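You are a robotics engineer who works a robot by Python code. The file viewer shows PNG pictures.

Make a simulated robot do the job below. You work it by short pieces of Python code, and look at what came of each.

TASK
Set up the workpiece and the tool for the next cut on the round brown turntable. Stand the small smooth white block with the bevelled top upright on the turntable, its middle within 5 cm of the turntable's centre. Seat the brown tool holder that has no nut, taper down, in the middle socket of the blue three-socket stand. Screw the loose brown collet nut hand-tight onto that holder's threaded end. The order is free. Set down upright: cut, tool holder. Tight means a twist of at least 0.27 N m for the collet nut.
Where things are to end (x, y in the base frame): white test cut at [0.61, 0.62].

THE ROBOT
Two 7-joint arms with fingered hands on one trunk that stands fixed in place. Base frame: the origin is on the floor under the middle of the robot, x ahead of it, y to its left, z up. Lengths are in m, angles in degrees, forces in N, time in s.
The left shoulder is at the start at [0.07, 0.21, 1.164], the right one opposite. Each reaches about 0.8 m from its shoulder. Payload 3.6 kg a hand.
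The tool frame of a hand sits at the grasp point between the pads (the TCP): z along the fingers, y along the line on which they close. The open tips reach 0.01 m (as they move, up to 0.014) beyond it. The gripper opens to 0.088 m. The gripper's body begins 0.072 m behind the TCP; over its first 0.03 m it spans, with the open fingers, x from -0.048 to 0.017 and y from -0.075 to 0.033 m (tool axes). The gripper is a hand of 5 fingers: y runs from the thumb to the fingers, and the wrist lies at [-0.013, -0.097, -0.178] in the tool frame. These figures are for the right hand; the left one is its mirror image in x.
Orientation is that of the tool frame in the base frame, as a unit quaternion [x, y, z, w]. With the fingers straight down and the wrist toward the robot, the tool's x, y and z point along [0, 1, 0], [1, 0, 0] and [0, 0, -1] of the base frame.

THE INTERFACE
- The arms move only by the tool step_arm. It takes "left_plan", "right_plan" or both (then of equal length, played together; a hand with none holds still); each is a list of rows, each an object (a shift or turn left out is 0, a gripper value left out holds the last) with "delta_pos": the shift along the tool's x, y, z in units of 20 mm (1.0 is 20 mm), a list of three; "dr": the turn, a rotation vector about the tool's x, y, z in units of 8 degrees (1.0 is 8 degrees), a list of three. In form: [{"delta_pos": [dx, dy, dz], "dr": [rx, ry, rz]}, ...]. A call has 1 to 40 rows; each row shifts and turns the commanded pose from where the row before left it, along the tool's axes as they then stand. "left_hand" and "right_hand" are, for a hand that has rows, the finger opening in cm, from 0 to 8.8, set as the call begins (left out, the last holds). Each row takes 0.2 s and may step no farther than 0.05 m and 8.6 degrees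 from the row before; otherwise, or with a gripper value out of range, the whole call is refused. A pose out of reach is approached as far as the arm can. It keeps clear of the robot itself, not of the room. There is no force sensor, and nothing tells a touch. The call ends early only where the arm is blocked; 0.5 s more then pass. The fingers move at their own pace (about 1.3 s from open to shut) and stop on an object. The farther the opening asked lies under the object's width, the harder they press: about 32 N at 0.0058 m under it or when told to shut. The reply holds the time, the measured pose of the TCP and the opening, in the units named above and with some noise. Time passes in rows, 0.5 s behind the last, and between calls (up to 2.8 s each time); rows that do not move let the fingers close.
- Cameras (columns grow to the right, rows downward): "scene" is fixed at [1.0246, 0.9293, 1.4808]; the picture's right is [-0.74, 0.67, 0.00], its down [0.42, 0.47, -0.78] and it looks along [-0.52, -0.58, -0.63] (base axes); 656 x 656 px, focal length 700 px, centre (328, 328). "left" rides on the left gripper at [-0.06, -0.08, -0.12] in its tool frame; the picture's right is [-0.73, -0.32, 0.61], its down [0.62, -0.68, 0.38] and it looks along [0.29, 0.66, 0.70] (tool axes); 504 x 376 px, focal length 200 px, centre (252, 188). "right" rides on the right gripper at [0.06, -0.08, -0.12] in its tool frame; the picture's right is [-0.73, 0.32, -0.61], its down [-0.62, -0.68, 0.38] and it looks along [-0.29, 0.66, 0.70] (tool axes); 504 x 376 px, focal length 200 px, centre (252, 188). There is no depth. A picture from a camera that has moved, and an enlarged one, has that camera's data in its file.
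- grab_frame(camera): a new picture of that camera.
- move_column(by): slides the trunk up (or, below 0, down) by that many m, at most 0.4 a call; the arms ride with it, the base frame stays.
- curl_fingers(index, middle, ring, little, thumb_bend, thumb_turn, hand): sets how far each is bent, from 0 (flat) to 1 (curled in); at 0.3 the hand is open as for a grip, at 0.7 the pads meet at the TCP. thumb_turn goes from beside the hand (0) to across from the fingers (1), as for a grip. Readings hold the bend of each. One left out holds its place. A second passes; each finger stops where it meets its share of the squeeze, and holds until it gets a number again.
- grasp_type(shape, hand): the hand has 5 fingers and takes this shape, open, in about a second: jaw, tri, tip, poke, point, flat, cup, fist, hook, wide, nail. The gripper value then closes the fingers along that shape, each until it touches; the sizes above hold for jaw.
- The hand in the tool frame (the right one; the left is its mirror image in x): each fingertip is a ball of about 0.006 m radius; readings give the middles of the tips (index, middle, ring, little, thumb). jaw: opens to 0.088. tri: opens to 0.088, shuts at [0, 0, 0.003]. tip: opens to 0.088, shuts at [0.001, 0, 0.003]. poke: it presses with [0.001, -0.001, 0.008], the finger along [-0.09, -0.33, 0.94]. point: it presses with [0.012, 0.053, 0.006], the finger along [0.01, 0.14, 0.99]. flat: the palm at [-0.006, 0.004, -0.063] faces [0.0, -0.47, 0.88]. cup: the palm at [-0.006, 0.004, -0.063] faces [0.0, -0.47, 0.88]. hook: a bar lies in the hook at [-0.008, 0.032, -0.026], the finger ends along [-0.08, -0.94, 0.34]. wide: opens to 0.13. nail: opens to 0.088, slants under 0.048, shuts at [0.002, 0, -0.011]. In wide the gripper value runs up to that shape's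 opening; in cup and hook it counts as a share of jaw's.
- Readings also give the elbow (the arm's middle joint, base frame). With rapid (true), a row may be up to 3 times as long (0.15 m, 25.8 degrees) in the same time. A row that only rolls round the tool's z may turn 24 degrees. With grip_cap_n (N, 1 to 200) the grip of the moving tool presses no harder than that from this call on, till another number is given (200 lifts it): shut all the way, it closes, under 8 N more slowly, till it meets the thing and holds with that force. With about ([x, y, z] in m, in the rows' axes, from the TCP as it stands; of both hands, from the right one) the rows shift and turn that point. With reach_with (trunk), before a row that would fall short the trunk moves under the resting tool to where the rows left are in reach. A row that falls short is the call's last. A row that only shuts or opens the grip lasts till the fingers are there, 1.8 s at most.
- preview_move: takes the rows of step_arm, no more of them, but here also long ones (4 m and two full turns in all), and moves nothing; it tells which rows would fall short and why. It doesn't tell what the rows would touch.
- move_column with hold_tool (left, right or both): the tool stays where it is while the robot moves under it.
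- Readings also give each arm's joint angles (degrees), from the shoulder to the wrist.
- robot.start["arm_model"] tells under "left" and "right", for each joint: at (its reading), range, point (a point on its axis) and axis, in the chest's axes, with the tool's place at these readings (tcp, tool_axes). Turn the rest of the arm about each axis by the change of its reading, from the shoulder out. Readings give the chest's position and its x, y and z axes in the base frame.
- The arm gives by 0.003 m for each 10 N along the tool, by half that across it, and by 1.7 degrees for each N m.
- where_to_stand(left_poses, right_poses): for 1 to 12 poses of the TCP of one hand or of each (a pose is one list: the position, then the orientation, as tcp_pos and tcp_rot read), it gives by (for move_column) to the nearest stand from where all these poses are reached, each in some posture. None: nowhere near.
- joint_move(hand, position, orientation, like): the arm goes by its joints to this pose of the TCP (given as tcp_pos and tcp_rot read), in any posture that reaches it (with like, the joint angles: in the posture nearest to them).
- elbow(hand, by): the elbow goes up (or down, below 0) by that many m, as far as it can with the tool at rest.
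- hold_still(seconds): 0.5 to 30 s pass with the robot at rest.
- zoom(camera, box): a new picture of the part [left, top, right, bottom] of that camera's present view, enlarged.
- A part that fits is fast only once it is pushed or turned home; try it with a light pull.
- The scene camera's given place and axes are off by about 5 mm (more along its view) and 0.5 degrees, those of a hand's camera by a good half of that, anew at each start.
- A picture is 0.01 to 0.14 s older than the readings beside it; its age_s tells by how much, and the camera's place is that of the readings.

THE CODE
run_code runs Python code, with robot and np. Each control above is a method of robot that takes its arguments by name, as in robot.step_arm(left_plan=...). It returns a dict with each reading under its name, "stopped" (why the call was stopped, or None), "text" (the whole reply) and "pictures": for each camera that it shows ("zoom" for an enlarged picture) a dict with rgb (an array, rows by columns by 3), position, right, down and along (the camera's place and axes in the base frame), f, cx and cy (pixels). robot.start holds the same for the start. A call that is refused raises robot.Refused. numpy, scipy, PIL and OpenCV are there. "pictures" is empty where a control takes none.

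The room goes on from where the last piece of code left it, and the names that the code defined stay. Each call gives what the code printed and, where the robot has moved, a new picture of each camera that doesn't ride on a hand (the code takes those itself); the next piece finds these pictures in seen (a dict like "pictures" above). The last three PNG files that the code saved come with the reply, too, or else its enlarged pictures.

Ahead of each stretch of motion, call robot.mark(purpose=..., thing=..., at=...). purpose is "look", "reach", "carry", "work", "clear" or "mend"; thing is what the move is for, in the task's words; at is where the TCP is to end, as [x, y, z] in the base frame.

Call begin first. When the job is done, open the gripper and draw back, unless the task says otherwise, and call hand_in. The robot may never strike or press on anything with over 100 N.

Request:
begin()

```text
The code runs in /workdir/runs/start0.
t: 0.0
left_tcp_pos: [0.3236, 0.4684, 1.1264]
left_tcp_rot: [0.707, 0.707, -0.001, 0.0]
left_grip_width: 0.0875
left_shape: jaw
left_bend: [0.3, 0.3, 0.3, 0.3, 0.3, 0.97]
left_fingertips: [[-0.0051, 0.0491, 0.0017], [0.0086, 0.0506, 0.0029], [0.0239, 0.0511, 0.0001], [0.0358, 0.0482, -0.016], [0.0007, -0.0503, 0.0008]]
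left_joint angles: [47.4, 135.2, -44.1, 122.0, 123.0, -47.9, -3.5]
left_elbow: [-0.0656, 0.4403, 1.3152]
right_tcp_pos: [0.5695, 0.0045, 1.1335]
right_tcp_rot: [0.707, 0.707, 0.0, 0.0]
right_grip_width: 0.0876
right_shape: jaw
right_bend: [0.3, 0.3, 0.3, 0.3, 0.3, 0.97]
right_fingertips: [[0.0049, 0.0491, 0.0015], [-0.0093, 0.0505, 0.0033], [-0.024, 0.0502, 0.0014], [-0.0363, 0.0483, -0.0162], [-0.0003, -0.0494, 0.0008]]
right_joint angles: [115.8, 17.3, -97.2, 88.1, -100.6, 79.1, -107.4]
right_elbow: [0.3446, -0.2744, 1.2927]
trunk travel left (down, up): [-0.7, 0.24]
chest position: [0.0016, 0.0007, 1.1642]
chest axes: [[1.0, 0.0004, -0.0018], [-0.0004, 1.0, -0.0014], [0.0018, 0.0014, 1.0]]
at 0 s; pictures: scene
```

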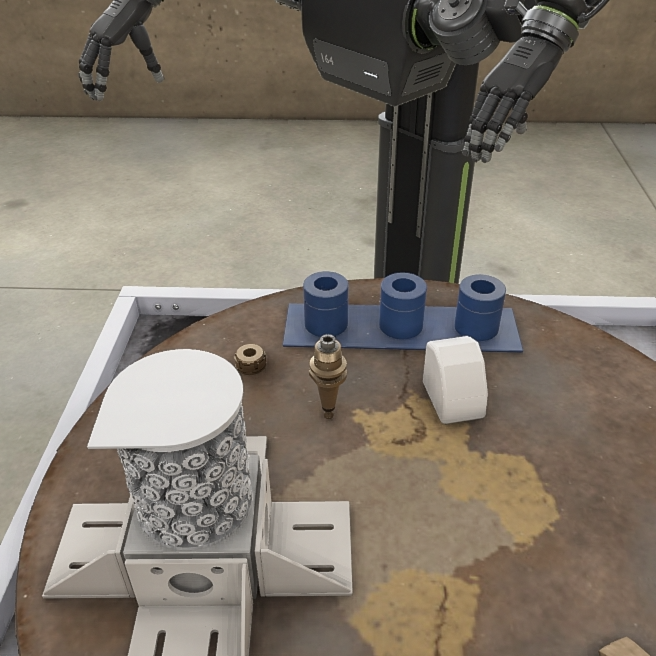

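```python
import numpy as np, json
from PIL import Image
print(robot.start.keys())
for k,v in robot.start.items():
    if k not in('pictures','text'): print(k, v)
p=robot.start['pictures']['scene']
print({k:v for k,v in p.items() if k!='rgb'})
z=robot.zoom(camera='scene', box=[220,250,400,430])
print(z['text'])
Image.fromarray(z['pictures']['zoom']['rgb']).save('z1.png')
z2=robot.zoom(camera='scene', box=[370,250,550,430])
Image.fromarray(z2['pictures']['zoom']['rgb']).save('z2.png')
l=robot.grab_frame(camera='left')
print(l['text'])
Image.fromarray(l['pictures']['left']['rgb']).save('l.png')
```

```text
dict_keys(['stopped', 'text', 't', 'left_tcp_pos', 'left_tcp_rot', 'left_grip_width', 'left_shape', 'left_bend', 'left_fingertips', 'left_joint angles', 'left_elbow', 'right_tcp_pos', 'right_tcp_rot', 'right_grip_width', 'right_shape', 'right_bend', 'right_fingertips', 'right_joint angles', 'right_elbow', 'trunk travel left (down, up)', 'chest position', 'chest axes', 'pictures', 'arm_model'])
stopped None
t 0.0
left_tcp_pos [0.3236, 0.4684, 1.1264]
left_tcp_rot [0.707, 0.707, -0.001, 0.0]
left_grip_width 0.0875
left_shape jaw
left_bend [0.3, 0.3, 0.3, 0.3, 0.3, 0.97]
left_fingertips [[-0.0051, 0.0491, 0.0017], [0.0086, 0.0506, 0.0029], [0.0239, 0.0511, 0.0001], [0.0358, 0.0482, -0.016], [0.0007, -0.0503, 0.0008]]
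left_joint angles [47.4, 135.2, -44.1, 122.0, 123.0, -47.9, -3.5]
left_elbow [-0.0656, 0.4403, 1.3152]
right_tcp_pos [0.5695, 0.0045, 1.1335]
right_tcp_rot [0.707, 0.707, 0.0, 0.0]
right_grip_width 0.0876
right_shape jaw
right_bend [0.3, 0.3, 0.3, 0.3, 0.3, 0.97]
right_fingertips [[0.0049, 0.0491, 0.0015], [-0.0093, 0.0505, 0.0033], [-0.024, 0.0502, 0.0014], [-0.0363, 0.0483, -0.0162], [-0.0003, -0.0494, 0.0008]]
right_joint angles [115.8, 17.3, -97.2, 88.1, -100.6, 79.1, -107.4]
right_elbow [0.3446, -0.2744, 1.2927]
trunk travel left (down, up) [-0.7, 0.24]
chest position [0.0016, 0.0007, 1.1642]
chest axes [[1.0, 0.0004, -0.0018], [-0.0004, 1.0, -0.0014], [0.0018, 0.0014, 1.0]]
arm_model {'left': {'at': [47.4, 135.24, -44.13, 122.02, 123.01, -47.92, -3.51], 'range': [[-66.0, 170.0], [-23.0, 147.0], [-147.0, 147.0], [2.0, 144.0], [-164.0, 164.0], [-81.0, 81.0], [-172.0, 172.0]], 'point': [[0.0679, 0.1407, 0.0005], [0.0679, 0.2087, 0.0006], [0.0197, 0.2734, 0.0448], [-0.0681, 0.4389, 0.1538], [0.0248, 0.4681, 0.1607], [0.2219, 0.4772, 0.1435], [0.2551, 0.4773, 0.0997]], 'axis': [[0.0, -1.0, -0.0014], [0.6756, -0.001, 0.7373], [0.5235, -0.7035, -0.4807], [-0.0979, 0.5108, -0.8541], [-0.9952, -0.046, 0.0865], [0.0492, -0.9982, 0.0352], [-0.604, -0.0017, 0.797]], 'slides': [False, False, False, False, False, False, False], 'tcp': [0.3193, 0.465, -0.0341], 'tool_axes': [[-0.0004, 1.0, 0.0018], [1.0, 0.0004, 0.0028], [0.0028, 0.0018, -1.0]]}, 'right': {'at': [115.83, 17.27, -97.24, 88.09, -100.56, 79.14, -107.43], 'range': [[-66.0, 170.0], [-23.0, 147.0], [-147.0, 147.0], [2.0, 144.0], [-164.0, 164.0], [-81.0, 81.0], [-172.0, 172.0]], 'point': [[0.0679, -0.144, 0.0001], [0.0679, -0.2119, 0.0], [0.1469, -0.2393, 0.0384], [0.3407, -0.2756, 0.1284], [0.3978, -0.1978, 0.1434], [0.4668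, -0.0123, 0.1495], [0.5, -0.0122, 0.1057]], 'axis': [[0.0, -1.0, -0.0014], [0.4373, 0.0013, -0.8993], [0.8588, -0.2974, 0.4172], [-0.4002, 0.1191, 0.9087], [0.3483, 0.9369, 0.0306], [-0.7599, 0.3014, -0.5759], [0.6046, 0.0023, -0.7966]], 'slides': [False, False, False, False, False, False, False], 'tcp': [0.5643, 0.0008, -0.028], 'tool_axes': [[0.0001, 1.0, 0.003], [1.0, -0.0001, 0.0034], [0.0034, 0.003, -1.0]]}}
{'position': array([1.0246, 0.9293, 1.4808]), 'right': array([-0.7438,  0.6685,  0.    ]), 'down': array([ 0.4189,  0.4661, -0.7792]), 'along': array([-0.5209, -0.5796, -0.6267]), 'f': 699.6, 'cx': 328.0, 'cy': 328.0, 'age_s': 0.124}
3.64 times; it has an f, cx and cy of its own
taken
at 0 s; pictures: z1.png, z2.png, l.png
```

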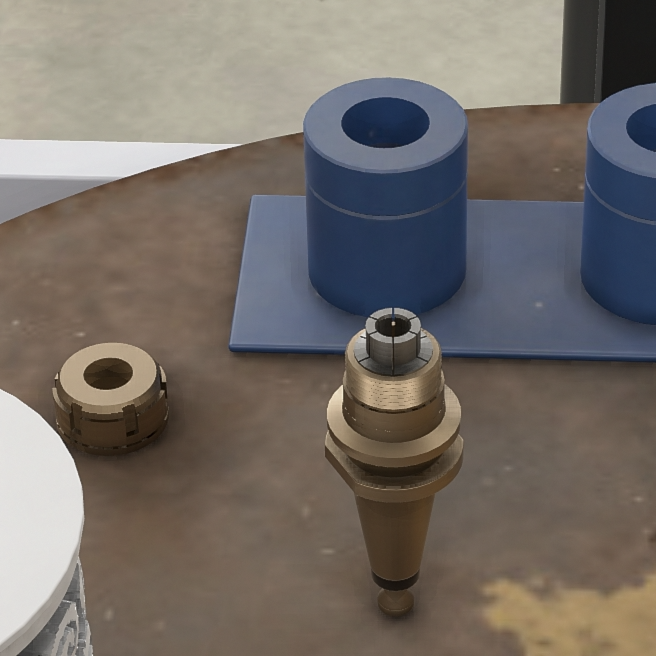

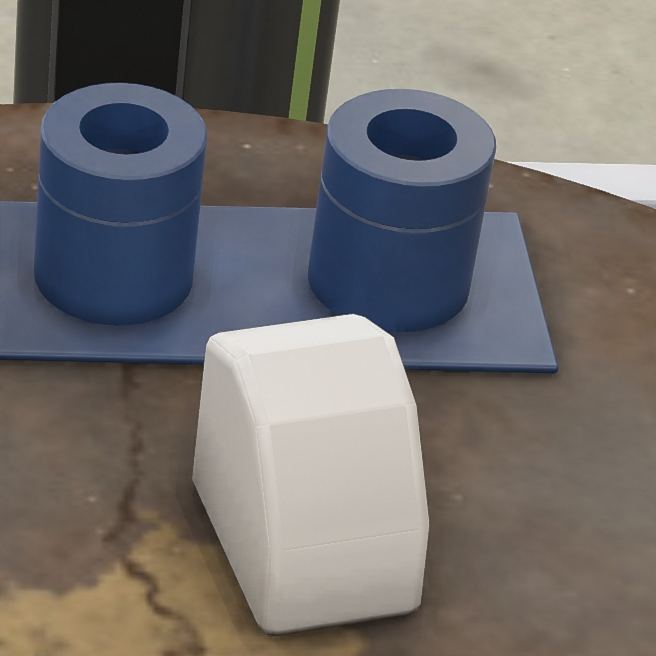

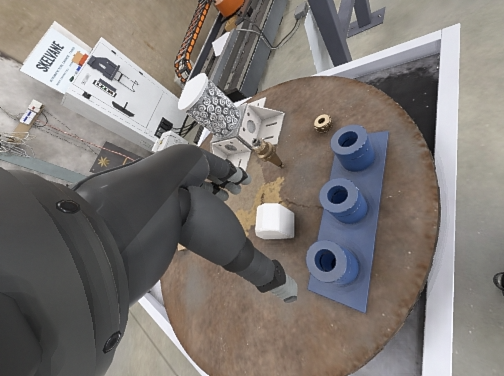

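```python
P={}
def cam(pic): return {k:(np.array(v) if k in('position','right','down','along') else v) for k,v in pic.items()}
def save(pic,name,scale=1):
    im=Image.fromarray(pic['rgb'])
    if scale!=1: im=im.resize((int(im.width*scale),int(im.height*scale)),Image.LANCZOS)
    im.save(name)
def Z(camera,box,name):
    r=robot.zoom(camera=camera,box=box); pic=cam(r['pictures']['zoom']); P[name]=pic; save(pic,name+'.png'); return pic
def G(camera,name,scale=1):
    r=robot.grab_frame(camera=camera); pic=cam(r['pictures'][camera]); P[name]=pic; save(pic,name+'.png',scale); return pic
def ray(pic,u,v):
    d=pic['along']+pic['right']*(u-pic['cx'])/pic['f']+pic['down']*(v-pic['cy'])/pic['f']
    return pic['position'],d/np.linalg.norm(d)
def onz(pic,u,v,z):
    o,d=ray(pic,u,v); return o+d*(z-o[2])/d[2]
def proj(pic,p):
    q=np.array(p)-pic['position']; 
    M=np.array([pic['right'],pic['down'],pic['along']]).T
    a=np.linalg.solve(M,q.T).T if q.ndim>1 else np.linalg.solve(M,q)
    return np.stack([pic['cx']+pic['f']*a[...,0]/a[...,2],pic['cy']+pic['f']*a[...,1]/a[...,2]],-1)
def tri(*obs):
    A=np.zeros((3,3));b=np.zeros(3);R=[]
    for pic,u,v in obs:
        o,d=ray(pic,u,v);M=np.eye(3)-np.outer(d,d);A+=M;b+=M@o;R.append((o,M))
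    x=np.linalg.solve(A,b)
    return x,[np.linalg.norm(M@(x-o)) for o,M in R]
P['s0']=cam(robot.start['pictures']['scene']);P['z1']=cam(z['pictures']['zoom']);P['z2']=cam(z2['pictures']['zoom']);P['l0']=cam(l['pictures']['left'])
G('right','r0',2)
a=Z('left',[240,100,400,300],'lz1'); print({k:v for k,v in a.items() if k!='rgb'}, a['rgb'].shape)
a=Z('left',[230,110,340,200],'lz2')
```

```text
{'position': array([0.2442, 0.4081, 1.2469]), 'right': array([-0.3212, -0.7271, -0.6066]), 'down': array([-0.6817,  0.6222, -0.3849]), 'along': array([ 0.6574,  0.2899, -0.6956]), 'f': 376.3, 'cx': 124.2, 'cy': 165.4, 'age_s': 0.103} (376, 504, 3)
at 0 s; pictures: r0.png, lz1.png, lz2.png
```

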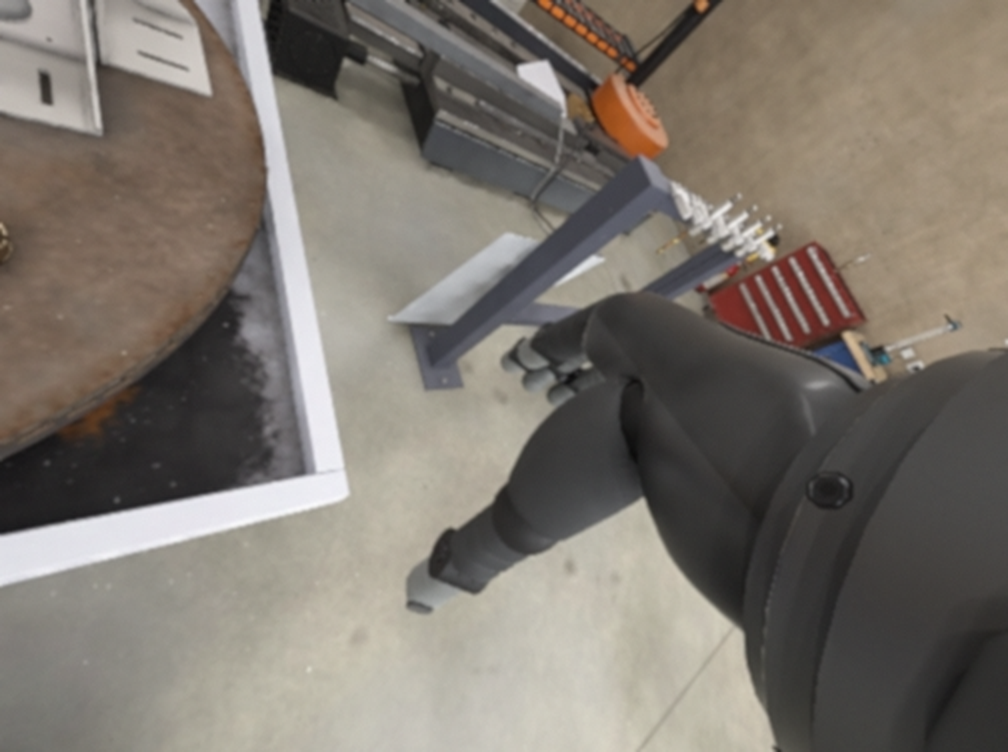

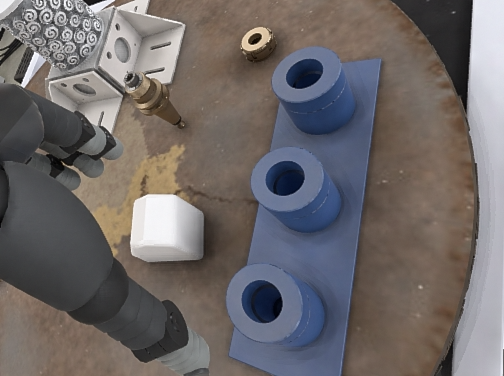

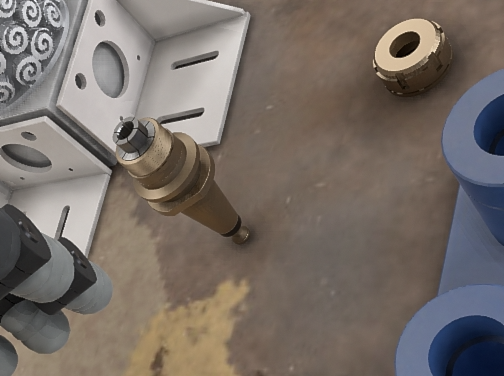

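```python
np.set_printoptions(precision=4,suppress=True)
print('holder top',tri((P['z1'],393,325),(P['lz2'],125,130)))
print('holder bot',tri((P['z1'],395,605),(P['lz2'],243,237)))
print('nut',tri((P['z1'],108,373),(P['lz2'],404,44)))
print('s1',tri((P['z1'],386,122),(P['lz1'],305,74)))
print('s2',tri((P['z2'],124,128),(P['lz1'],286,178)))
print('s3',tri((P['z2'],412,133),(P['lz1'],262,300)))
print('plate c1',tri((P['z1'],230,348),(P['lz1'],302,62)))
print('plate c2',tri((P['z1'],253,196),(P['lz1'],381,59)))
print('plate c3',tri((P['z2'],557,369),(P['lz1'],230,355)))
Z('scene',[275,320,385,430],'zh')
Z('scene',[195,305,305,415],'zn')
Z('scene',[400,325,510,435],'zb')
```

```text
holder top (array([0.6126, 0.4697, 0.9684]), [np.float64(0.0006728049116829468), np.float64(0.0006728049116830614)])
holder bot (array([0.6117, 0.4693, 0.8419]), [np.float64(0.0009779444659665734), np.float64(0.0009779444659665207)])
nut (array([0.6255, 0.3248, 0.8639]), [np.float64(0.0017425417560935832), np.float64(0.0017425417560935912)])
s1 (array([0.4912, 0.3307, 0.9163]), [np.float64(0.0005537884077644363), np.float64(0.0005537884077644818)])
s2 (array([0.4133, 0.4075, 0.9167]), [np.float64(3.7050501605944836e-05), np.float64(3.7050501605918314e-05)])
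s3 (array([0.3363, 0.4847, 0.9186]), [np.float64(3.6319870921576484e-05), np.float64(3.6319870921702414e-05)])
plate c1 (array([0.5631, 0.31  , 0.8361]), [np.float64(0.007842669643210912), np.float64(0.007842669643210906)])
plate c2 (array([0.4984, 0.2547, 0.8426]), [np.float64(0.001047787526258715), np.float64(0.0010477875262586084)])
plate c3 (array([0.3287, 0.5602, 0.8444]), [np.float64(0.0007329869140219292), np.float64(0.0007329869140218722)])
at 0 s; pictures: zh.png, zn.png, zb.png
```

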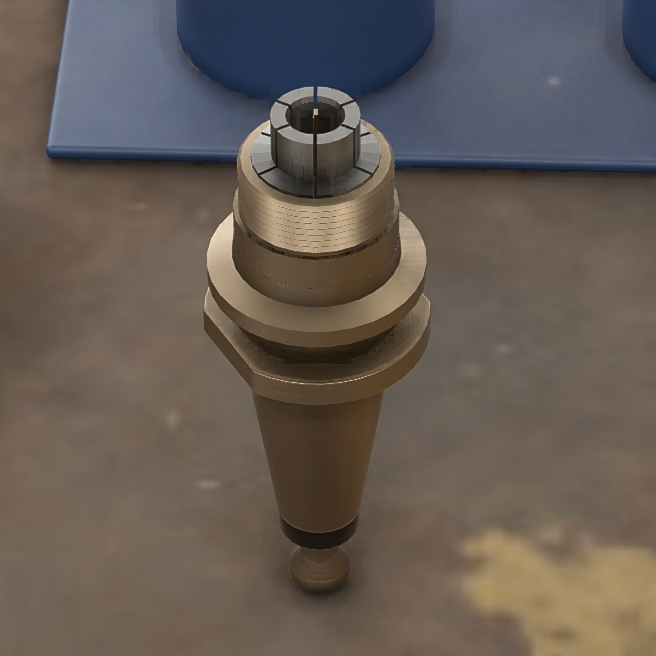

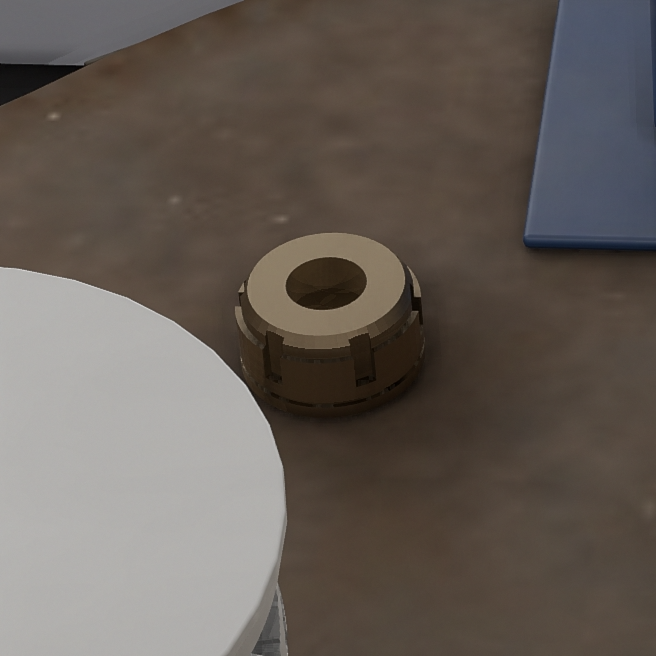

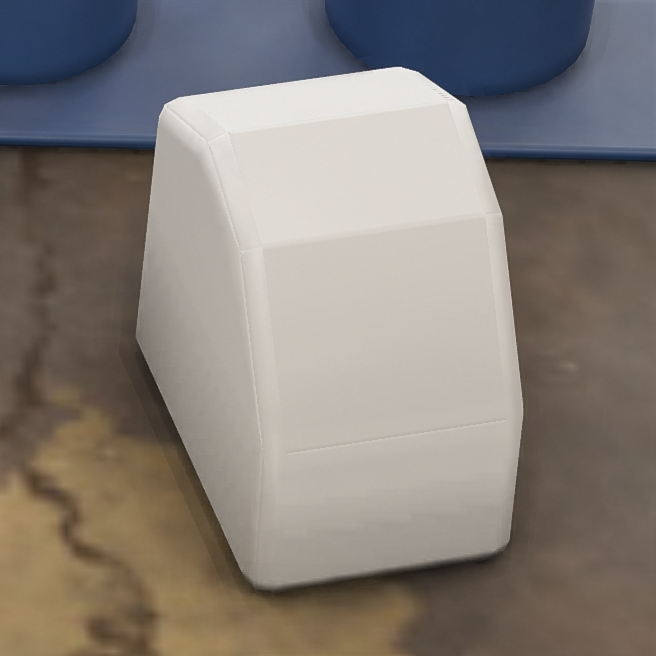

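```python
Z('left',[234,190,318,253],'lzb')
Z('left',[280,95,364,158],'lzn')
Z('left',[228,125,312,188],'lzh')
```

```text
at 0 s; pictures: lzb.png, lzn.png, lzh.png
```

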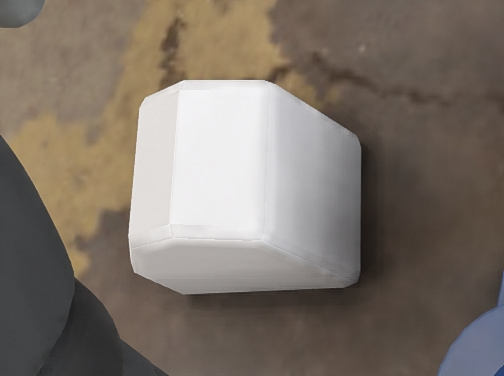

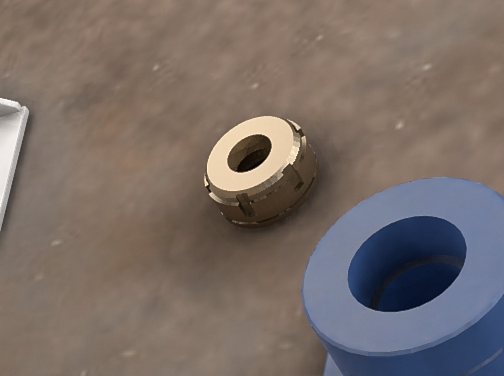

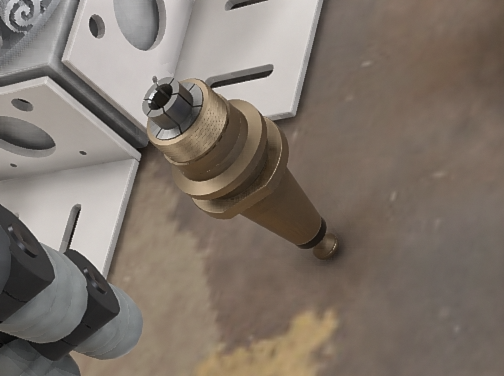

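```python
from scipy.spatial.transform import Rotation as Rot, Slerp
from scipy.optimize import least_squares
AM=robot.start['arm_model']
CH0=np.array(robot.start['chest position']); CA=np.array(robot.start['chest axes']).T
def fk(hand,q,full=False):
    m=AM[hand]; R=np.eye(3); t=np.zeros(3); pts=[]
    for i in range(7):
        a=np.array(m['axis'][i]);a/=np.linalg.norm(a);p=np.array(m['point'][i])
        pts.append(R@p+t)
        Ri=Rot.from_rotvec(a*np.radians(q[i]-m['at'][i])).as_matrix()
        t=R@(p-Ri@p)+t; R=R@Ri
    pos=R@np.array(m['tcp'])+t; Rt=R@np.array(m['tool_axes']).T
    if full: return CH0+CA@pos, CA@Rt,[CH0+CA@x for x in pts]
    return CH0+CA@pos, CA@Rt
print(fk('left',AM['left']['at']))
R0=np.array([[0,1,0],[1,0,0],[0,0,-1.]]).T
def Ry(yaw): return Rot.from_euler('z',yaw,degrees=True).as_matrix()@R0
def ik(hand,pos,R,q0,dz=0,w=0.0005):
    rg=np.array(AM[hand]['range'])
    q0=np.clip(np.array(q0,float),rg[:,0]+2.01,rg[:,1]-2.01)
    def f(q):
        p,Rr=fk(hand,q); p=p+[0,0,dz]
        return np.r_[(p-pos)*10,Rot.from_matrix(Rr@R.T).as_rotvec()*2,w*np.radians(q-q0)]
    s=least_squares(f,q0,bounds=(rg[:,0]+2,rg[:,1]-2))
    return s.x,np.linalg.norm(s.fun[:3])/10,np.degrees(np.linalg.norm(s.fun[3:6])/2)
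for dz in (0,-0.1,0.1):
  print('dz',dz)
  for sgn in (1,-1):
    q=AM['left']['at']
    for yaw in range(0,sgn*181,sgn*20):
        q,e,er=ik('left',np.array([0.413,0.4075,0.97]),Ry(yaw),q,dz)
        print(yaw,np.round(q),round(e,4),round(er,1))
        if e>0.003: break
```

```text
(array([0.3207, 0.4658, 1.1289]), array([[-0.0008,  1.    ,  0.001 ],
       [ 1.    ,  0.0008,  0.0004],
       [ 0.0004,  0.001 , -1.    ]]))
dz 0
0 [ 41. 105. -51. 126.  72. -43.  36.] 0.0 0.0
20 [ 42. 100. -50. 130.  57. -59.  65.] 0.0 0.0
40 [ 30.  94. -35. 131.  52. -79.  85.] 0.0 0.0
60 [-21. 115.   6. 129.  61. -76. 117.] 0.0 0.0
80 [-30. 125.  11. 124.  74. -79. 135.] 0.0 0.0
100 [-35. 135.  12. 117.  90. -79. 148.] 0.0 0.0
120 [-38. 142.  10. 109. 106. -79. 156.] 0.0 0.0
140 [-40. 145.   7. 101. 120. -79. 164.] 0.0024 1.4
160 [-41. 145.   3.  95. 133. -79. 170.] 0.0071 4.0
0 [ 41. 105. -51. 126.  72. -43.  36.] 0.0 0.0
-20 [ 45. 104. -55. 119.  96. -40.  -3.] 0.0 0.0
-40 [ 49.  99. -57. 111. 114. -49. -36.] 0.0 0.0
-60 [ 51.  93. -56. 102. 122. -63. -59.] 0.0 0.0
-80 [-22. 108.   3.  94. 146. -65. -91.] 0.0 0.0
-100 [ -36.  114.   13.   87.  150.  -76. -110.] 0.0 0.0
-120 [ -40.  130.    3.   84.  162.  -79. -136.] 0.0019 1.1
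-140 [ -42.  139.   -2.   86.  162.  -79. -154.] 0.0066 3.7
dz -0.1
0 [ 16. 129. -25. 123. 106. -31.  23.] 0.0 0.0
20 [ 10. 135. -21. 128.  88. -35.  62.] 0.0 0.0
40 [  3. 141. -15. 129.  83. -44.  89.] 0.0 0.0
60 [ -4. 145.  -8. 127.  89. -55. 108.] 0.0 0.0
80 [-11. 145.  -1. 122.  96. -68. 122.] 0.0 0.0
100 [-18. 145.   5. 115. 105. -79. 134.] 0.0 0.0
120 [-20. 145.   3. 111. 113. -79. 145.] 0.0108 5.9
0 [ 16. 129. -25. 123. 106. -31.  23.] 0.0 0.0
-20 [ 26. 116. -28. 117. 117. -44. -10.] 0.0 0.0
-40 [ 30. 106. -26. 109. 125. -58. -35.] 0.0 0.0
-60 [ 33.  92. -20. 100. 123. -79. -50.] 0.0 0.0
-80 [-11. 108.   9.  92. 144. -79. -80.] 0.0 0.0
-100 [ -18.  126.   -2.   89.  162.  -79. -111.] 0.0058 3.1
dz 0.1
0 [ 39.  97. -66. 121.  50. -34.  49.] 0.0 0.0
20 [ 40.  93. -66. 125.  37. -52.  76.] 0.0 0.0
40 [ 41.  88. -65. 127.  35. -71.  94.] 0.0 0.0
60 [ 117.   76. -144.  125.   43.  -79.  120.] 0.0 0.0
80 [ 116.   68. -145.  117.   56.  -79.  135.] 0.0131 4.6
0 [ 39.  97. -66. 121.  50. -34.  49.] 0.0 0.0
-20 [ 39.  97. -66. 115.  83. -27.   1.] 0.0 0.0
-40 [ 43.  94. -67. 107. 113. -35. -44.] 0.0 0.0
-60 [ 44.  89. -65.  98. 123. -51. -69.] 0.0 0.0
-80 [ 47.  82. -63.  90. 123. -67. -86.] 0.0 0.0
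-100 [  70.   77.  -87.   83.  125.  -79. -103.] 0.0 0.0
-120 [ 109.   65. -141.   78.  141.  -79. -128.] 0.0 0.0
-140 [ 111.   61. -145.   81.  135.  -79. -140.] 0.0086 4.2
at 0 s; pictures: none, as the robot has not moved
```

```python
import cv2
def circ(c,r,n=72,R=np.eye(3)):
    t=np.linspace(0,2*np.pi,n); return np.array(c)+ (R@np.c_[r*np.cos(t),r*np.sin(t),0*t].T).T
def overlay(pic,curves,name,scale=1.5,pts=()):
    im=cv2.resize(np.ascontiguousarray(pic['rgb']),None,fx=scale,fy=scale,interpolation=cv2.INTER_CUBIC)
    cols=[(255,0,0),(0,255,0),(0,255,255),(255,0,255),(255,255,0),(0,128,255)]
    for i,c in enumerate(curves):
        uv=(proj(pic,np.array(c)))*scale
        cv2.polylines(im,[np.round(uv*16).astype(np.int32)],False,cols[i%6],1,cv2.LINE_AA,4)
    for p in pts:
        uv=proj(pic,np.array(p))*scale
        cv2.circle(im,tuple(np.round(uv).astype(int)),3,(255,0,0),1,cv2.LINE_AA)
    Image.fromarray(im).save(name+'.png')
# block corners
for nm,a,b in [('top front L',(231,133),(179,90)),('top front R',(447,104),(170,224)),('bev L',(263,247),(146,97)),('bev R',(486,214),(132,238))]:
    print(nm,tri((P['zb'],*a),(P['lzb'],*b)))
print('top back L',tri((P['zb'],176,98),(P['lzb'],268,83)))
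print('top back R',tri((P['zb'],402,68),(P['lzb'],262,232)))
print('bot back L',tri((P['zb'],137,340),(P['lzb'],358,138)))
for nm,uv in [('bot front L',(255,588)),('bot front R',(508,553)),('bot back L',(137,340))]: print(nm,onz(P['zb'],*uv,0.841))
for nm,uv in [('bot back R',(357,284)),('bot back L',(359,139)),('bot front R',(185,293))]: print(nm,onz(P['lzb'],*uv,0.841))
ht=tri((P['zh'],315.5,114),(P['lzh'],158,96)); print(ht)
hb=tri((P['zh'],320,570),(P['lzh'],326,245)); print(hb)
nt=tri((P['zn'],326,283),(P['lzn'],249,153)); print(nt)
c=onz(P['zh'],315.5,114,0.9684)
prof=[(0.9684,0.00865),(0.958,0.0125),(0.957,0.0153),(0.9455,0.016),(0.933,0.0163),(0.933,0.022),(0.917,0.023),(0.912,0.023),(0.862,0.0088),(0.8425,0.0055)]
overlay(P['zh'],[circ([c[0],c[1],z],r) for z,r in prof],'o1')
c2=onz(P['lzh'],158,96,0.9684)
overlay(P['lzh'],[circ([c2[0],c2[1],z],r) for z,r in prof],'o2',2)
c3=onz(P['zn'],326,283,0.8625)
overlay(P['zn'],[circ([c3[0],c3[1],z],r) for z,r in [(0.8625,0.009),(0.8625,0.018),(0.859,0.021),(0.8425,0.021)]],'o3')
print(c,c2,c3)
```

```text
top front L (array([0.4879, 0.5345, 0.9259]), [np.float64(0.0002684859440446216), np.float64(0.00026848594404477806)])
top front R (array([0.447 , 0.5583, 0.9255]), [np.float64(0.0001425976435667113), np.float64(0.00014259764356685262)])
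bev L (array([0.5014, 0.5532, 0.9157]), [np.float64(0.0024270419294319437), np.float64(0.002427041929432099)])
bev R (array([0.4582, 0.5789, 0.9153]), [np.float64(3.838782464191537e-08), np.float64(3.838782444645279e-08)])
top back L (array([0.4756, 0.5092, 0.9129]), [np.float64(0.0009588762906790176), np.float64(0.0009588762906791036)])
top back R (array([0.4313, 0.5353, 0.9125]), [np.float64(0.0001858527056141315), np.float64(0.00018585270561406972)])
bot back L (array([0.4779, 0.5087, 0.8436]), [np.float64(0.00047780627302359174), np.float64(0.0004778062730234553)])
bot front L [0.5135 0.5748 0.841 ]
bot front R [0.4661 0.6039 0.841 ]
bot back L [0.4755 0.5075 0.841 ]
bot back R [0.4309 0.5378 0.841 ]
bot back L [0.479  0.5088 0.841 ]
bot front R [0.4699 0.6043 0.841 ]
(array([0.6129, 0.4703, 0.969 ]), [np.float64(0.0006250090859590638), np.float64(0.0006250090859590987)])
(array([0.6124, 0.4696, 0.8438]), [np.float64(0.0017080633517097031), np.float64(0.0017080633517096476)])
(array([0.6254, 0.3247, 0.8635]), [np.float64(0.0016841078751335013), np.float64(0.0016841078751335702)])
[0.6124 0.4705 0.9684] [0.6143 0.4699 0.9684] [0.6247 0.3259 0.8625]
at 0 s; pictures: o1.png, o2.png, o3.png
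```

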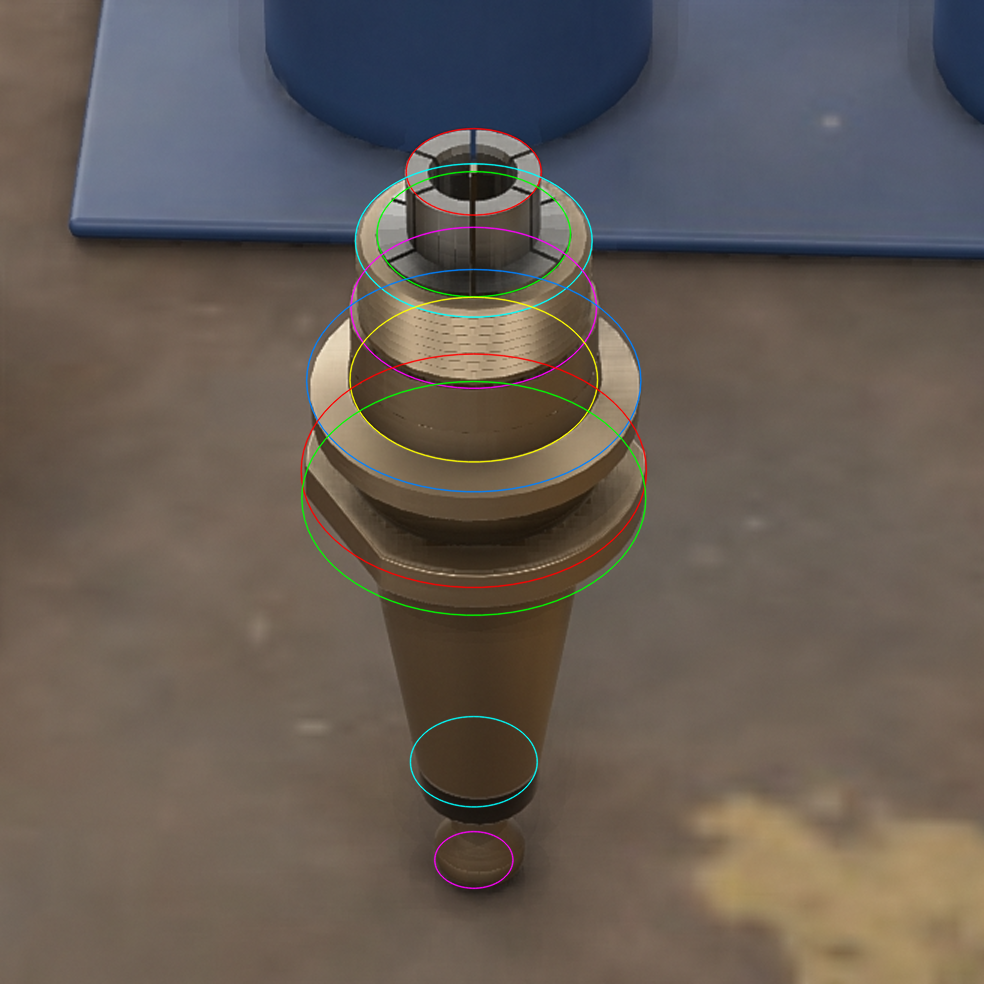

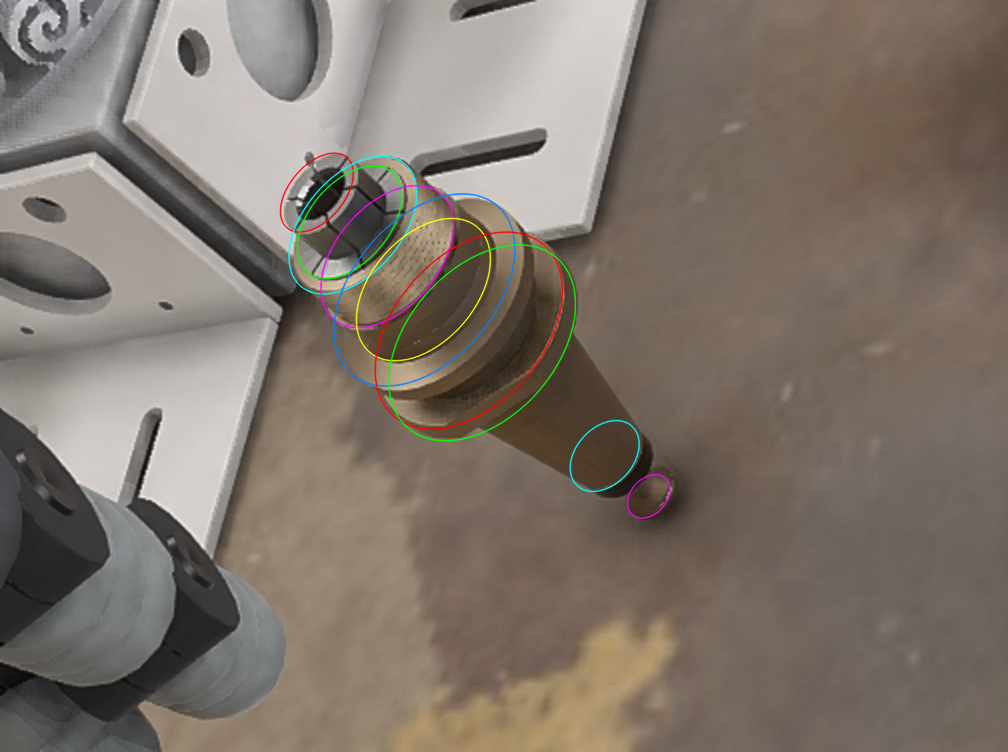

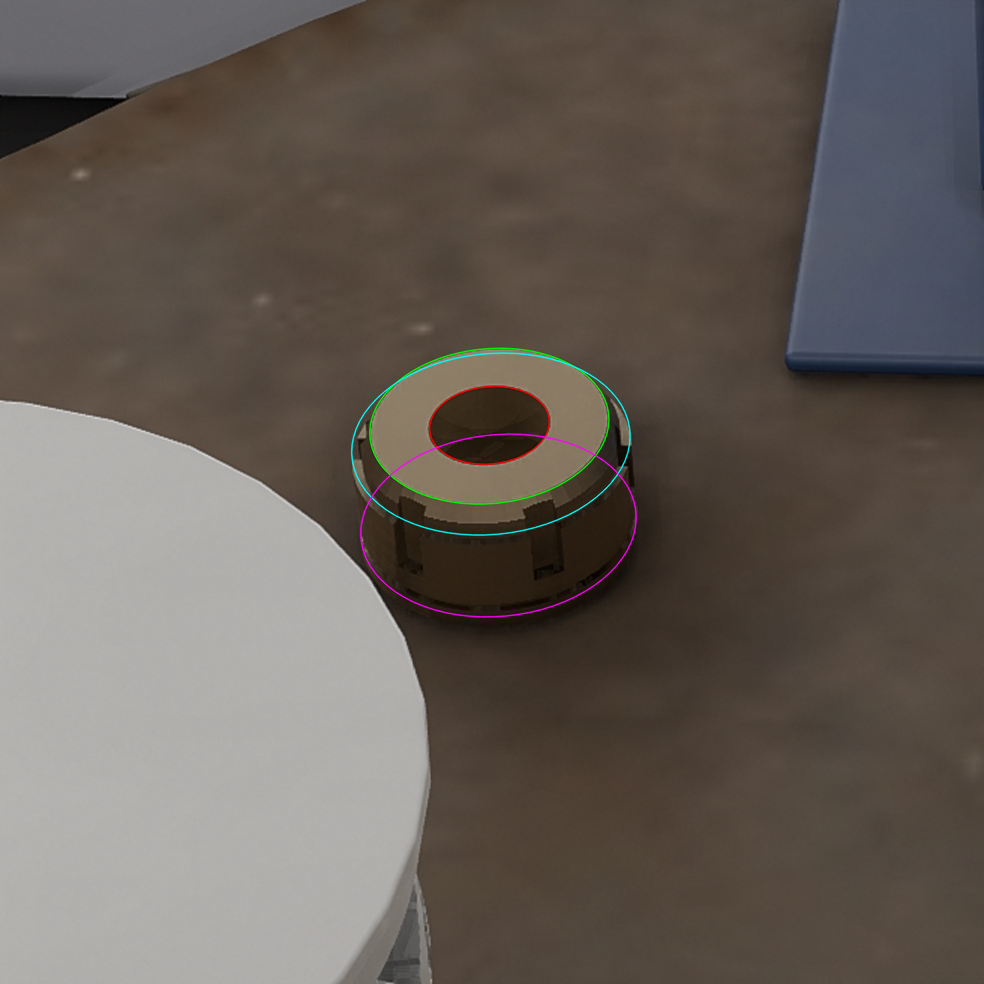

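```python
Z('left',[292,228,376,291],'lzs3')
Z('left',[300,168,384,231],'lzs2')
Z('scene',[348,255,458,365],'zs2')
print('fixture top',tri((P['s0'],172,397),(P['l0'],193,91)))
for uv in [(349,501),(352,594),(266,437),(73,504),(43,596)]: print(uv,onz(P['s0'],*uv,0.846))
for uv in [(125,558),(250,560),(257,452)]: print(uv,onz(P['s0'],*uv,0.90))
# turntable edge
E=np.array([onz(P['s0'],u,v,0.841) for u,v in [(400,278),(300,286),(200,322),(100,398),(50,467),(22,540),(17,600),(540,300),(600,325),(650,355)]])
s=least_squares(lambda x:np.hypot(E[:,0]-x[0],E[:,1]-x[1])-x[2],[0.6,0.6,0.4]);print(s.x,s.fun)
```

```text
fixture top (array([0.8388, 0.5214, 1.0638]), [np.float64(0.0024400258828630524), np.float64(0.002440025882863241)])
(349, 501) [0.684  0.5851 0.846 ]
(352, 594) [0.7583 0.6683 0.846 ]
(266, 437) [0.6939 0.4488 0.846 ]
(73, 504) [0.9132 0.3846 0.846 ]
(43, 596) [0.9852 0.4673 0.846 ]
(125, 558) [0.9145 0.5212 0.9   ]
(250, 560) [0.8284 0.6015 0.9   ]
(257, 452) [0.7427 0.5004 0.9   ]
[0.6174 0.6248 0.4258] [-0.0009  0.0015 -0.0019 -0.0024  0.0005  0.0023 -0.0002  0.004   0.001
 -0.004 ]
at 0 s; pictures: lzs3.png, lzs2.png, zs2.png
```

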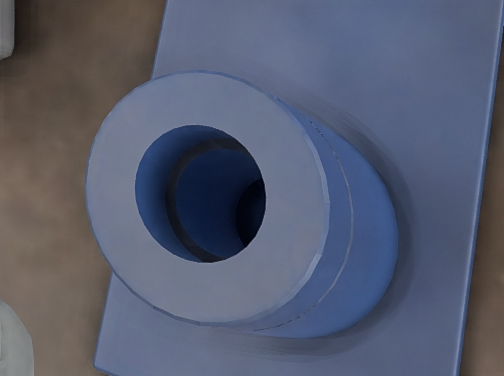

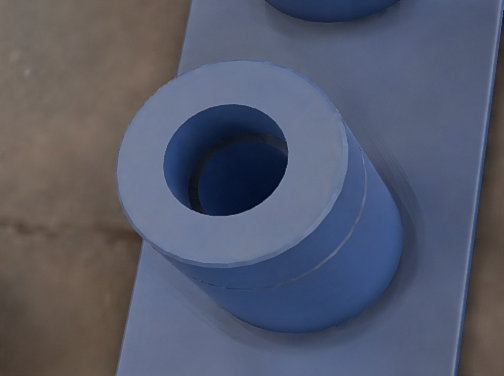

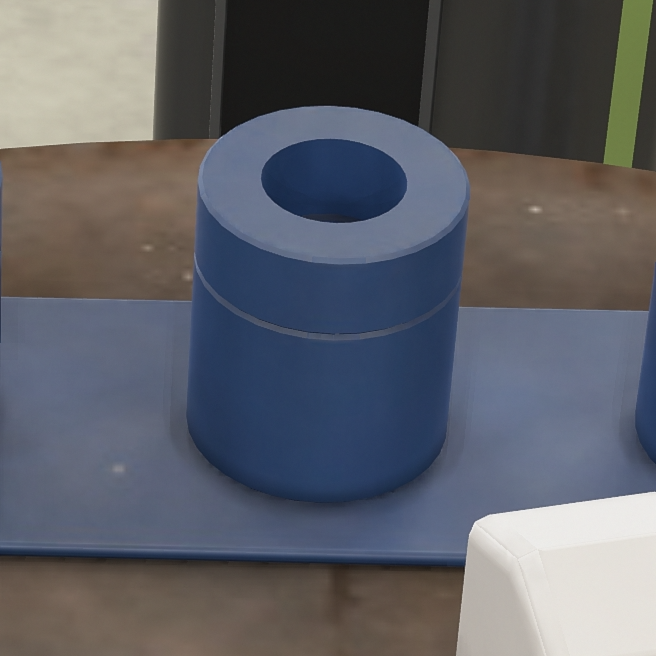

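```python
LOG=[]
ST={'pos':np.array(robot.start['left_tcp_pos']),'R':R0.copy()}
last=dict(robot.start)
def yaw_of(R): return np.degrees(np.arctan2(R[1,1],R[0,1]))
def meas(r,hand='left'): return np.array(r[hand+'_tcp_pos']),Rot.from_quat(r[hand+'_tcp_rot']).as_matrix()
def rep(r):
    global last
    last=r;LOG.append(r)
    p,R=meas(r)
    print('t',r['t'],'stop',r['stopped'],'pos',p,'err mm',np.round((p-ST['pos'])*1000,1),'yaw',round(yaw_of(R),2),'roterr',np.round(np.degrees(Rot.from_matrix(R@ST['R'].T).as_rotvec()),2),'w',r['left_grip_width'])
    print('   q',r['left_joint angles'],'chest',r['chest position'],'bend',r['left_bend'])
def rows_from(poses,p0,Rr0):
    rows=[];p=p0.copy();R=Rr0.copy()
    for pp,RR in poses:
        d=R.T@(pp-p); rv=np.degrees(Rot.from_matrix(R.T@RR).as_rotvec())
        rows.append({'delta_pos':[float(x) for x in d/0.02],'dr':[float(x) for x in rv/8]})
        p=pp;R=RR
    return rows
def path(wps,vmax=0.035,rmax=7.5,blend=0.03,n=None,ease=True):
    # wps: list of (pos,yaw); smooth corners, ease in and out
    pts=[np.r_[ST['pos'],yaw_of(ST['R'])]]+[np.r_[np.array(p,float),y] for p,y in wps]
    dense=[pts[0]]
    for i in range(1,len(pts)):
        if i<len(pts)-1:
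            a,b,c=pts[i-1],pts[i],pts[i+1]
            la=np.linalg.norm((b-a)[:3])+1e-9;lc=np.linalg.norm((c-b)[:3])+1e-9
            A=b+(a-b)*min(blend/la,0.5);C=b+(c-b)*min(blend/lc,0.5)
            for t in np.linspace(0,1,15): dense.append((1-t)**2*A+2*t*(1-t)*b+t*t*C)
        else: dense.append(pts[i])
    D=np.array(dense);dd=np.diff(D,axis=0)
    cost=np.maximum(np.linalg.norm(dd[:,:3],axis=1)/vmax,np.abs(dd[:,3])/rmax)+1e-9
    s=np.r_[0,np.cumsum(cost)]
    if ease:
        N=n or max(3,int(np.ceil(s[-1]))+3)
        k=np.arange(N);w=np.minimum(1,np.minimum((k+1)/3,(N-k)/4))
    else:
        N=n or max(1,int(np.ceil(s[-1])));w=np.ones(N)
    u=np.cumsum(w)/w.sum()*s[-1]
    X=np.array([np.interp(u,s,D[:,j]) for j in range(4)]).T
    return [(x[:3],Ry(x[3])) for x in X]
def play(poses,hand=None,cap=None,hold=0,**kw):
    poses=list(poses)
    lastp=poses[-1] if poses else (ST['pos'],ST['R'])
    poses+= [lastp]*hold
    rows=rows_from(poses,ST['pos'],ST['R'])
    a=dict(left_plan=rows,**kw)
    if hand is not None: a['left_hand']=hand
    if cap is not None: a['grip_cap_n']=cap
    r=robot.step_arm(**a)
    ST['pos']=lastp[0].copy();ST['R']=lastp[1].copy()
    rep(r);return r
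def prev(poses):
    r=robot.preview_move(left_plan=rows_from(poses,ST['pos'],ST['R']));print(r['text']);return r
ux=np.array([0.508,0.862,0]);uy=np.array([0.862,-0.508,0])
BL=np.array([0.472,0.556,0.895])-0.004*ux
print(BL)
pp=path([([BL[0]-0.01,BL[1]-0.005,1.04],-30.5),([BL[0],BL[1],0.975],-30.5)])
prev(pp)
robot.mark(purpose='reach',thing='white block',at=[float(x) for x in BL])
r=robot.grasp_type(shape='tri',hand='left');rep(r);print(r['left_fingertips'])
r=play(pp);print(r['text'])
G('left','l1',2)
```

```text
[0.47   0.5526 0.895 ]
every row is in reach
left fingertips at the last pose, as now bent (base frame): [[0.508, 0.522, 0.975], [0.516, 0.534, 0.974], [0.523, 0.546, 0.977], [0.528, 0.558, 0.993], [0.426, 0.577, 0.976]]
t 0.9 stop None pos [0.3236 0.4679 1.1265] err mm [ 0.  -0.5  0.1] yaw -0.0 roterr [-0.08  0.08  0.  ] w 0.0865
   q [47.4, 135.3, -44.1, 122.0, 123.1, -48.0, -3.5] chest [0.0016, 0.0007, 1.1642] bend [0.31, 0.3, 0.92, 0.92, 0.3, 0.97]
[[-0.0074, 0.0487, 0.0017], [0.0064, 0.0498, 0.0033], [0.0206, -0.0058, -0.0421], [0.0308, -0.0072, -0.0468], [0.0007, -0.0503, 0.0008]]
t 4.2 stop None pos [0.4676 0.5512 0.9765] err mm [-2.4 -1.4  1.5] yaw -30.51 roterr [ 0.36  0.07 -0.01] w 0.0865
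   q [36.6, 86.4, -34.0, 75.2, 113.2, -65.5, -48.9] chest [0.0027, 0.0029, 1.1638] bend [0.31, 0.3, 0.95, 0.96, 0.3, 0.97]
t: 4.2
left_tcp_pos: [0.4676, 0.5512, 0.9765]
left_tcp_rot: [0.868, 0.496, 0.001, -0.003]
left_grip_width: 0.0865
left_shape: tri
left_bend: [0.31, 0.3, 0.95, 0.96, 0.3, 0.97]
left_fingertips: [[-0.0074, 0.0487, 0.0017], [0.0064, 0.0498, 0.0033], [0.0212, -0.0057, -0.0462], [0.0312, -0.0067, -0.052], [0.0007, -0.0503, 0.0008]]
left_joint angles: [36.6, 86.4, -34.0, 75.2, 113.2, -65.5, -48.9]
left_elbow: [0.1115, 0.5169, 1.1485]
right_tcp_pos: [0.5676, 0.0037, 1.134]
right_tcp_rot: [0.707, 0.707, -0.001, 0.0]
right_grip_width: 0.0876
right_shape: jaw
right_bend: [0.3, 0.3, 0.3, 0.3, 0.3, 0.97]
right_fingertips: [[0.0049, 0.0491, 0.0015], [-0.0093, 0.0505, 0.0033], [-0.024, 0.0502, 0.0014], [-0.0363, 0.0483, -0.0162], [-0.0003, -0.0494, 0.0008]]
right_joint angles: [115.9, 17.4, -97.2, 88.3, -100.5, 79.3, -107.4]
right_elbow: [0.345, -0.2719, 1.2929]
left joints allow a turn about the tool's z of: [10.0, -80.0]
trunk travel left (down, up): [-0.7, 0.24]
chest position: [0.0027, 0.0029, 1.1638]
chest axes: [[1.0, 0.0, -0.0024], [0.0, 1.0, -0.0018], [0.0024, 0.0018, 1.0]]
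at 4 s; pictures: scene, l1.png
```

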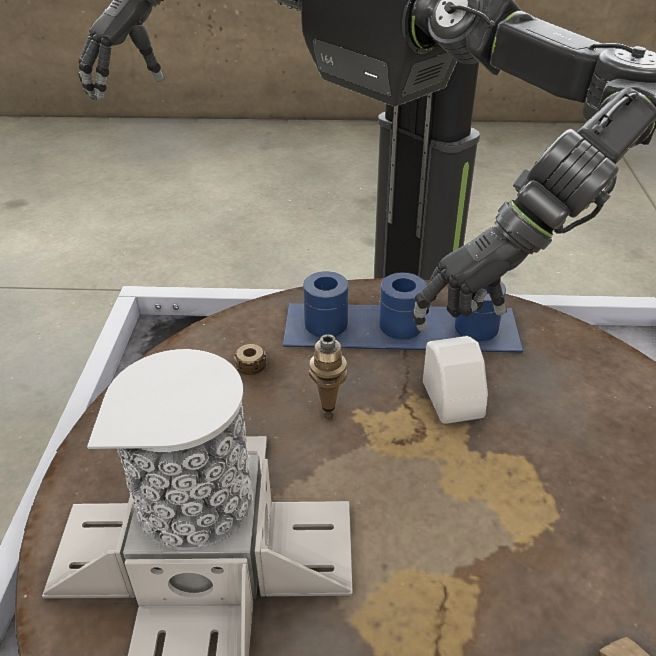

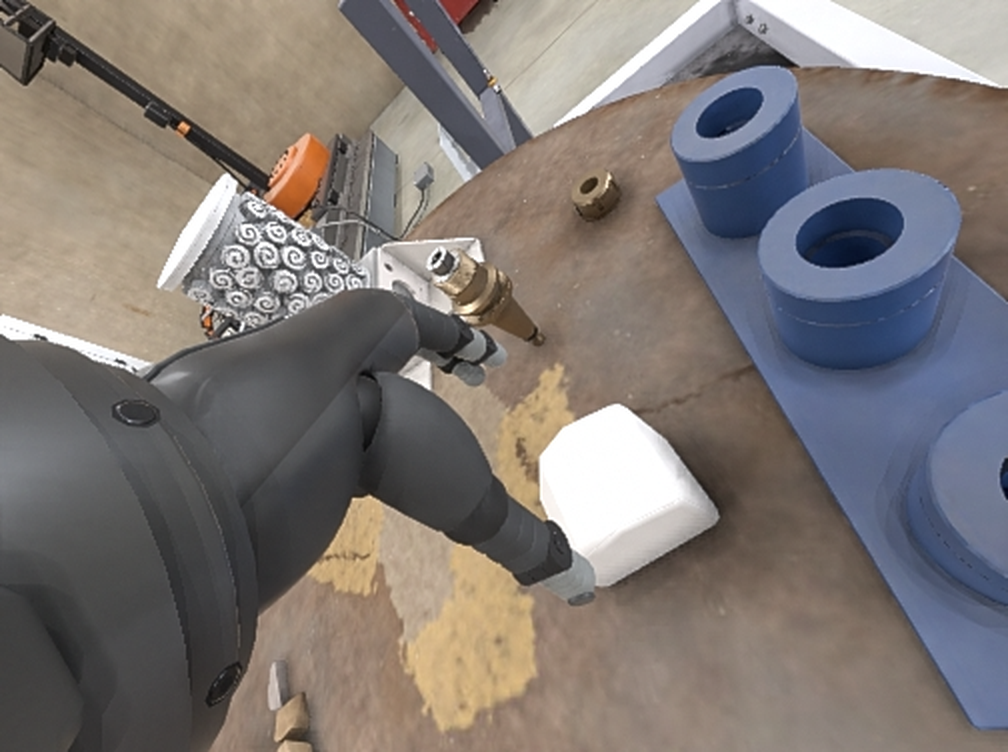

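```python
Z('left',[200,110,284,173],'a_h')
Z('left',[256,66,340,129],'a_n')
Z('left',[370,70,496,164],'a_s2')
for n in('a_h','a_n','a_s2','l1'): print(P[n]['position'],P[n]['along'],P[n]['f'],P[n]['cx'],P[n]['cy'])
print(proj(P['a_h'],[0.6129,0.4703,0.969]),proj(P['a_h'],[0.6124,0.4696,0.8438]),proj(P['a_n'],[0.6254,0.3247,0.8635]),proj(P['a_s2'],[0.4133,0.4075,0.9167]))
```

```text
[0.3698 0.5391 1.0978] [ 0.7122 -0.0808 -0.6972] 1194.7 311.7 465.5
[0.3698 0.5391 1.0978] [ 0.7122 -0.0808 -0.6972] 1194.7 -22.5 728.1
[0.3698 0.5391 1.0978] [ 0.7122 -0.0808 -0.6972] 800.7 -472.0 472.0
[0.3698 0.5391 1.0978] [ 0.7122 -0.0808 -0.6972] 200.2 252.0 188.0
[101.0184 118.6643] [410.3719 361.9035] [226.8583 168.3929] [207.6265 189.2003]
at 4 s; pictures: a_h.png, a_n.png, a_s2.png
```

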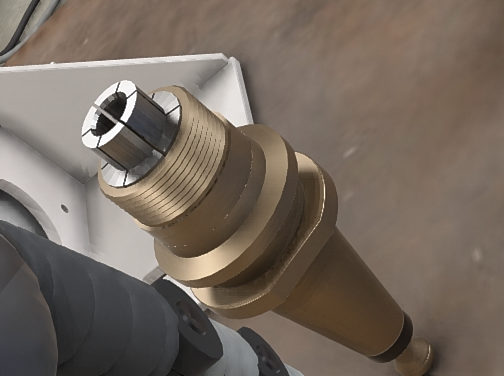

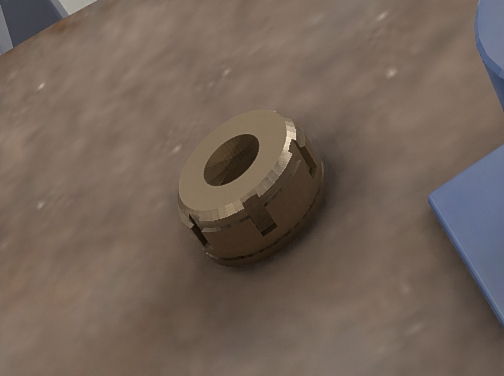

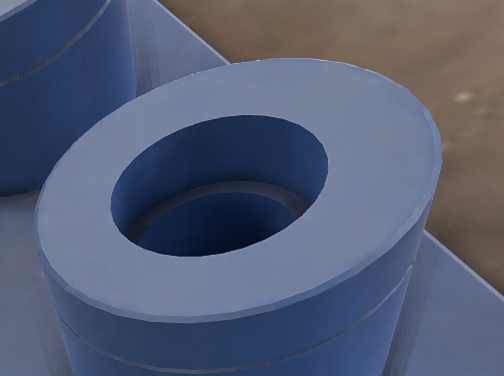

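```python
BL[2]=0.897
r=play(path([(BL,-30.5)],vmax=0.022))
r=play([],hand=0,hold=1,cap=30)
print(r['left_fingertips'])
G('left','l2',2)
Z('scene',[380,280,530,430],'zb2')
```

```text
t 6.0 stop None pos [0.4676 0.5514 0.8983] err mm [-2.4 -1.2  1.3] yaw -30.51 roterr [ 0.2   0.11 -0.01] w 0.0865
   q [28.8, 83.1, -37.0, 72.1, 116.8, -56.2, -56.0] chest [0.0029, 0.0029, 1.1638] bend [0.31, 0.3, 0.95, 0.96, 0.3, 0.97]
t 9.6 stop None pos [0.4676 0.5513 0.8986] err mm [-2.4 -1.3  1.6] yaw -30.51 roterr [ 0.2   0.11 -0.01] w 0.0001
   q [28.8, 83.1, -37.0, 72.2, 116.7, -56.1, -56.0] chest [0.0028, 0.0029, 1.1638] bend [0.7, 0.71, 0.95, 0.97, 0.7, 1.0]
[[-0.0071, 0.0023, 0.0025], [0.0074, 0.0021, 0.0035], [0.0214, -0.0054, -0.047], [0.0312, -0.0067, -0.052], [-0.0001, -0.0039, 0.0037]]
at 10 s; pictures: scene, l2.png, zb2.png
```

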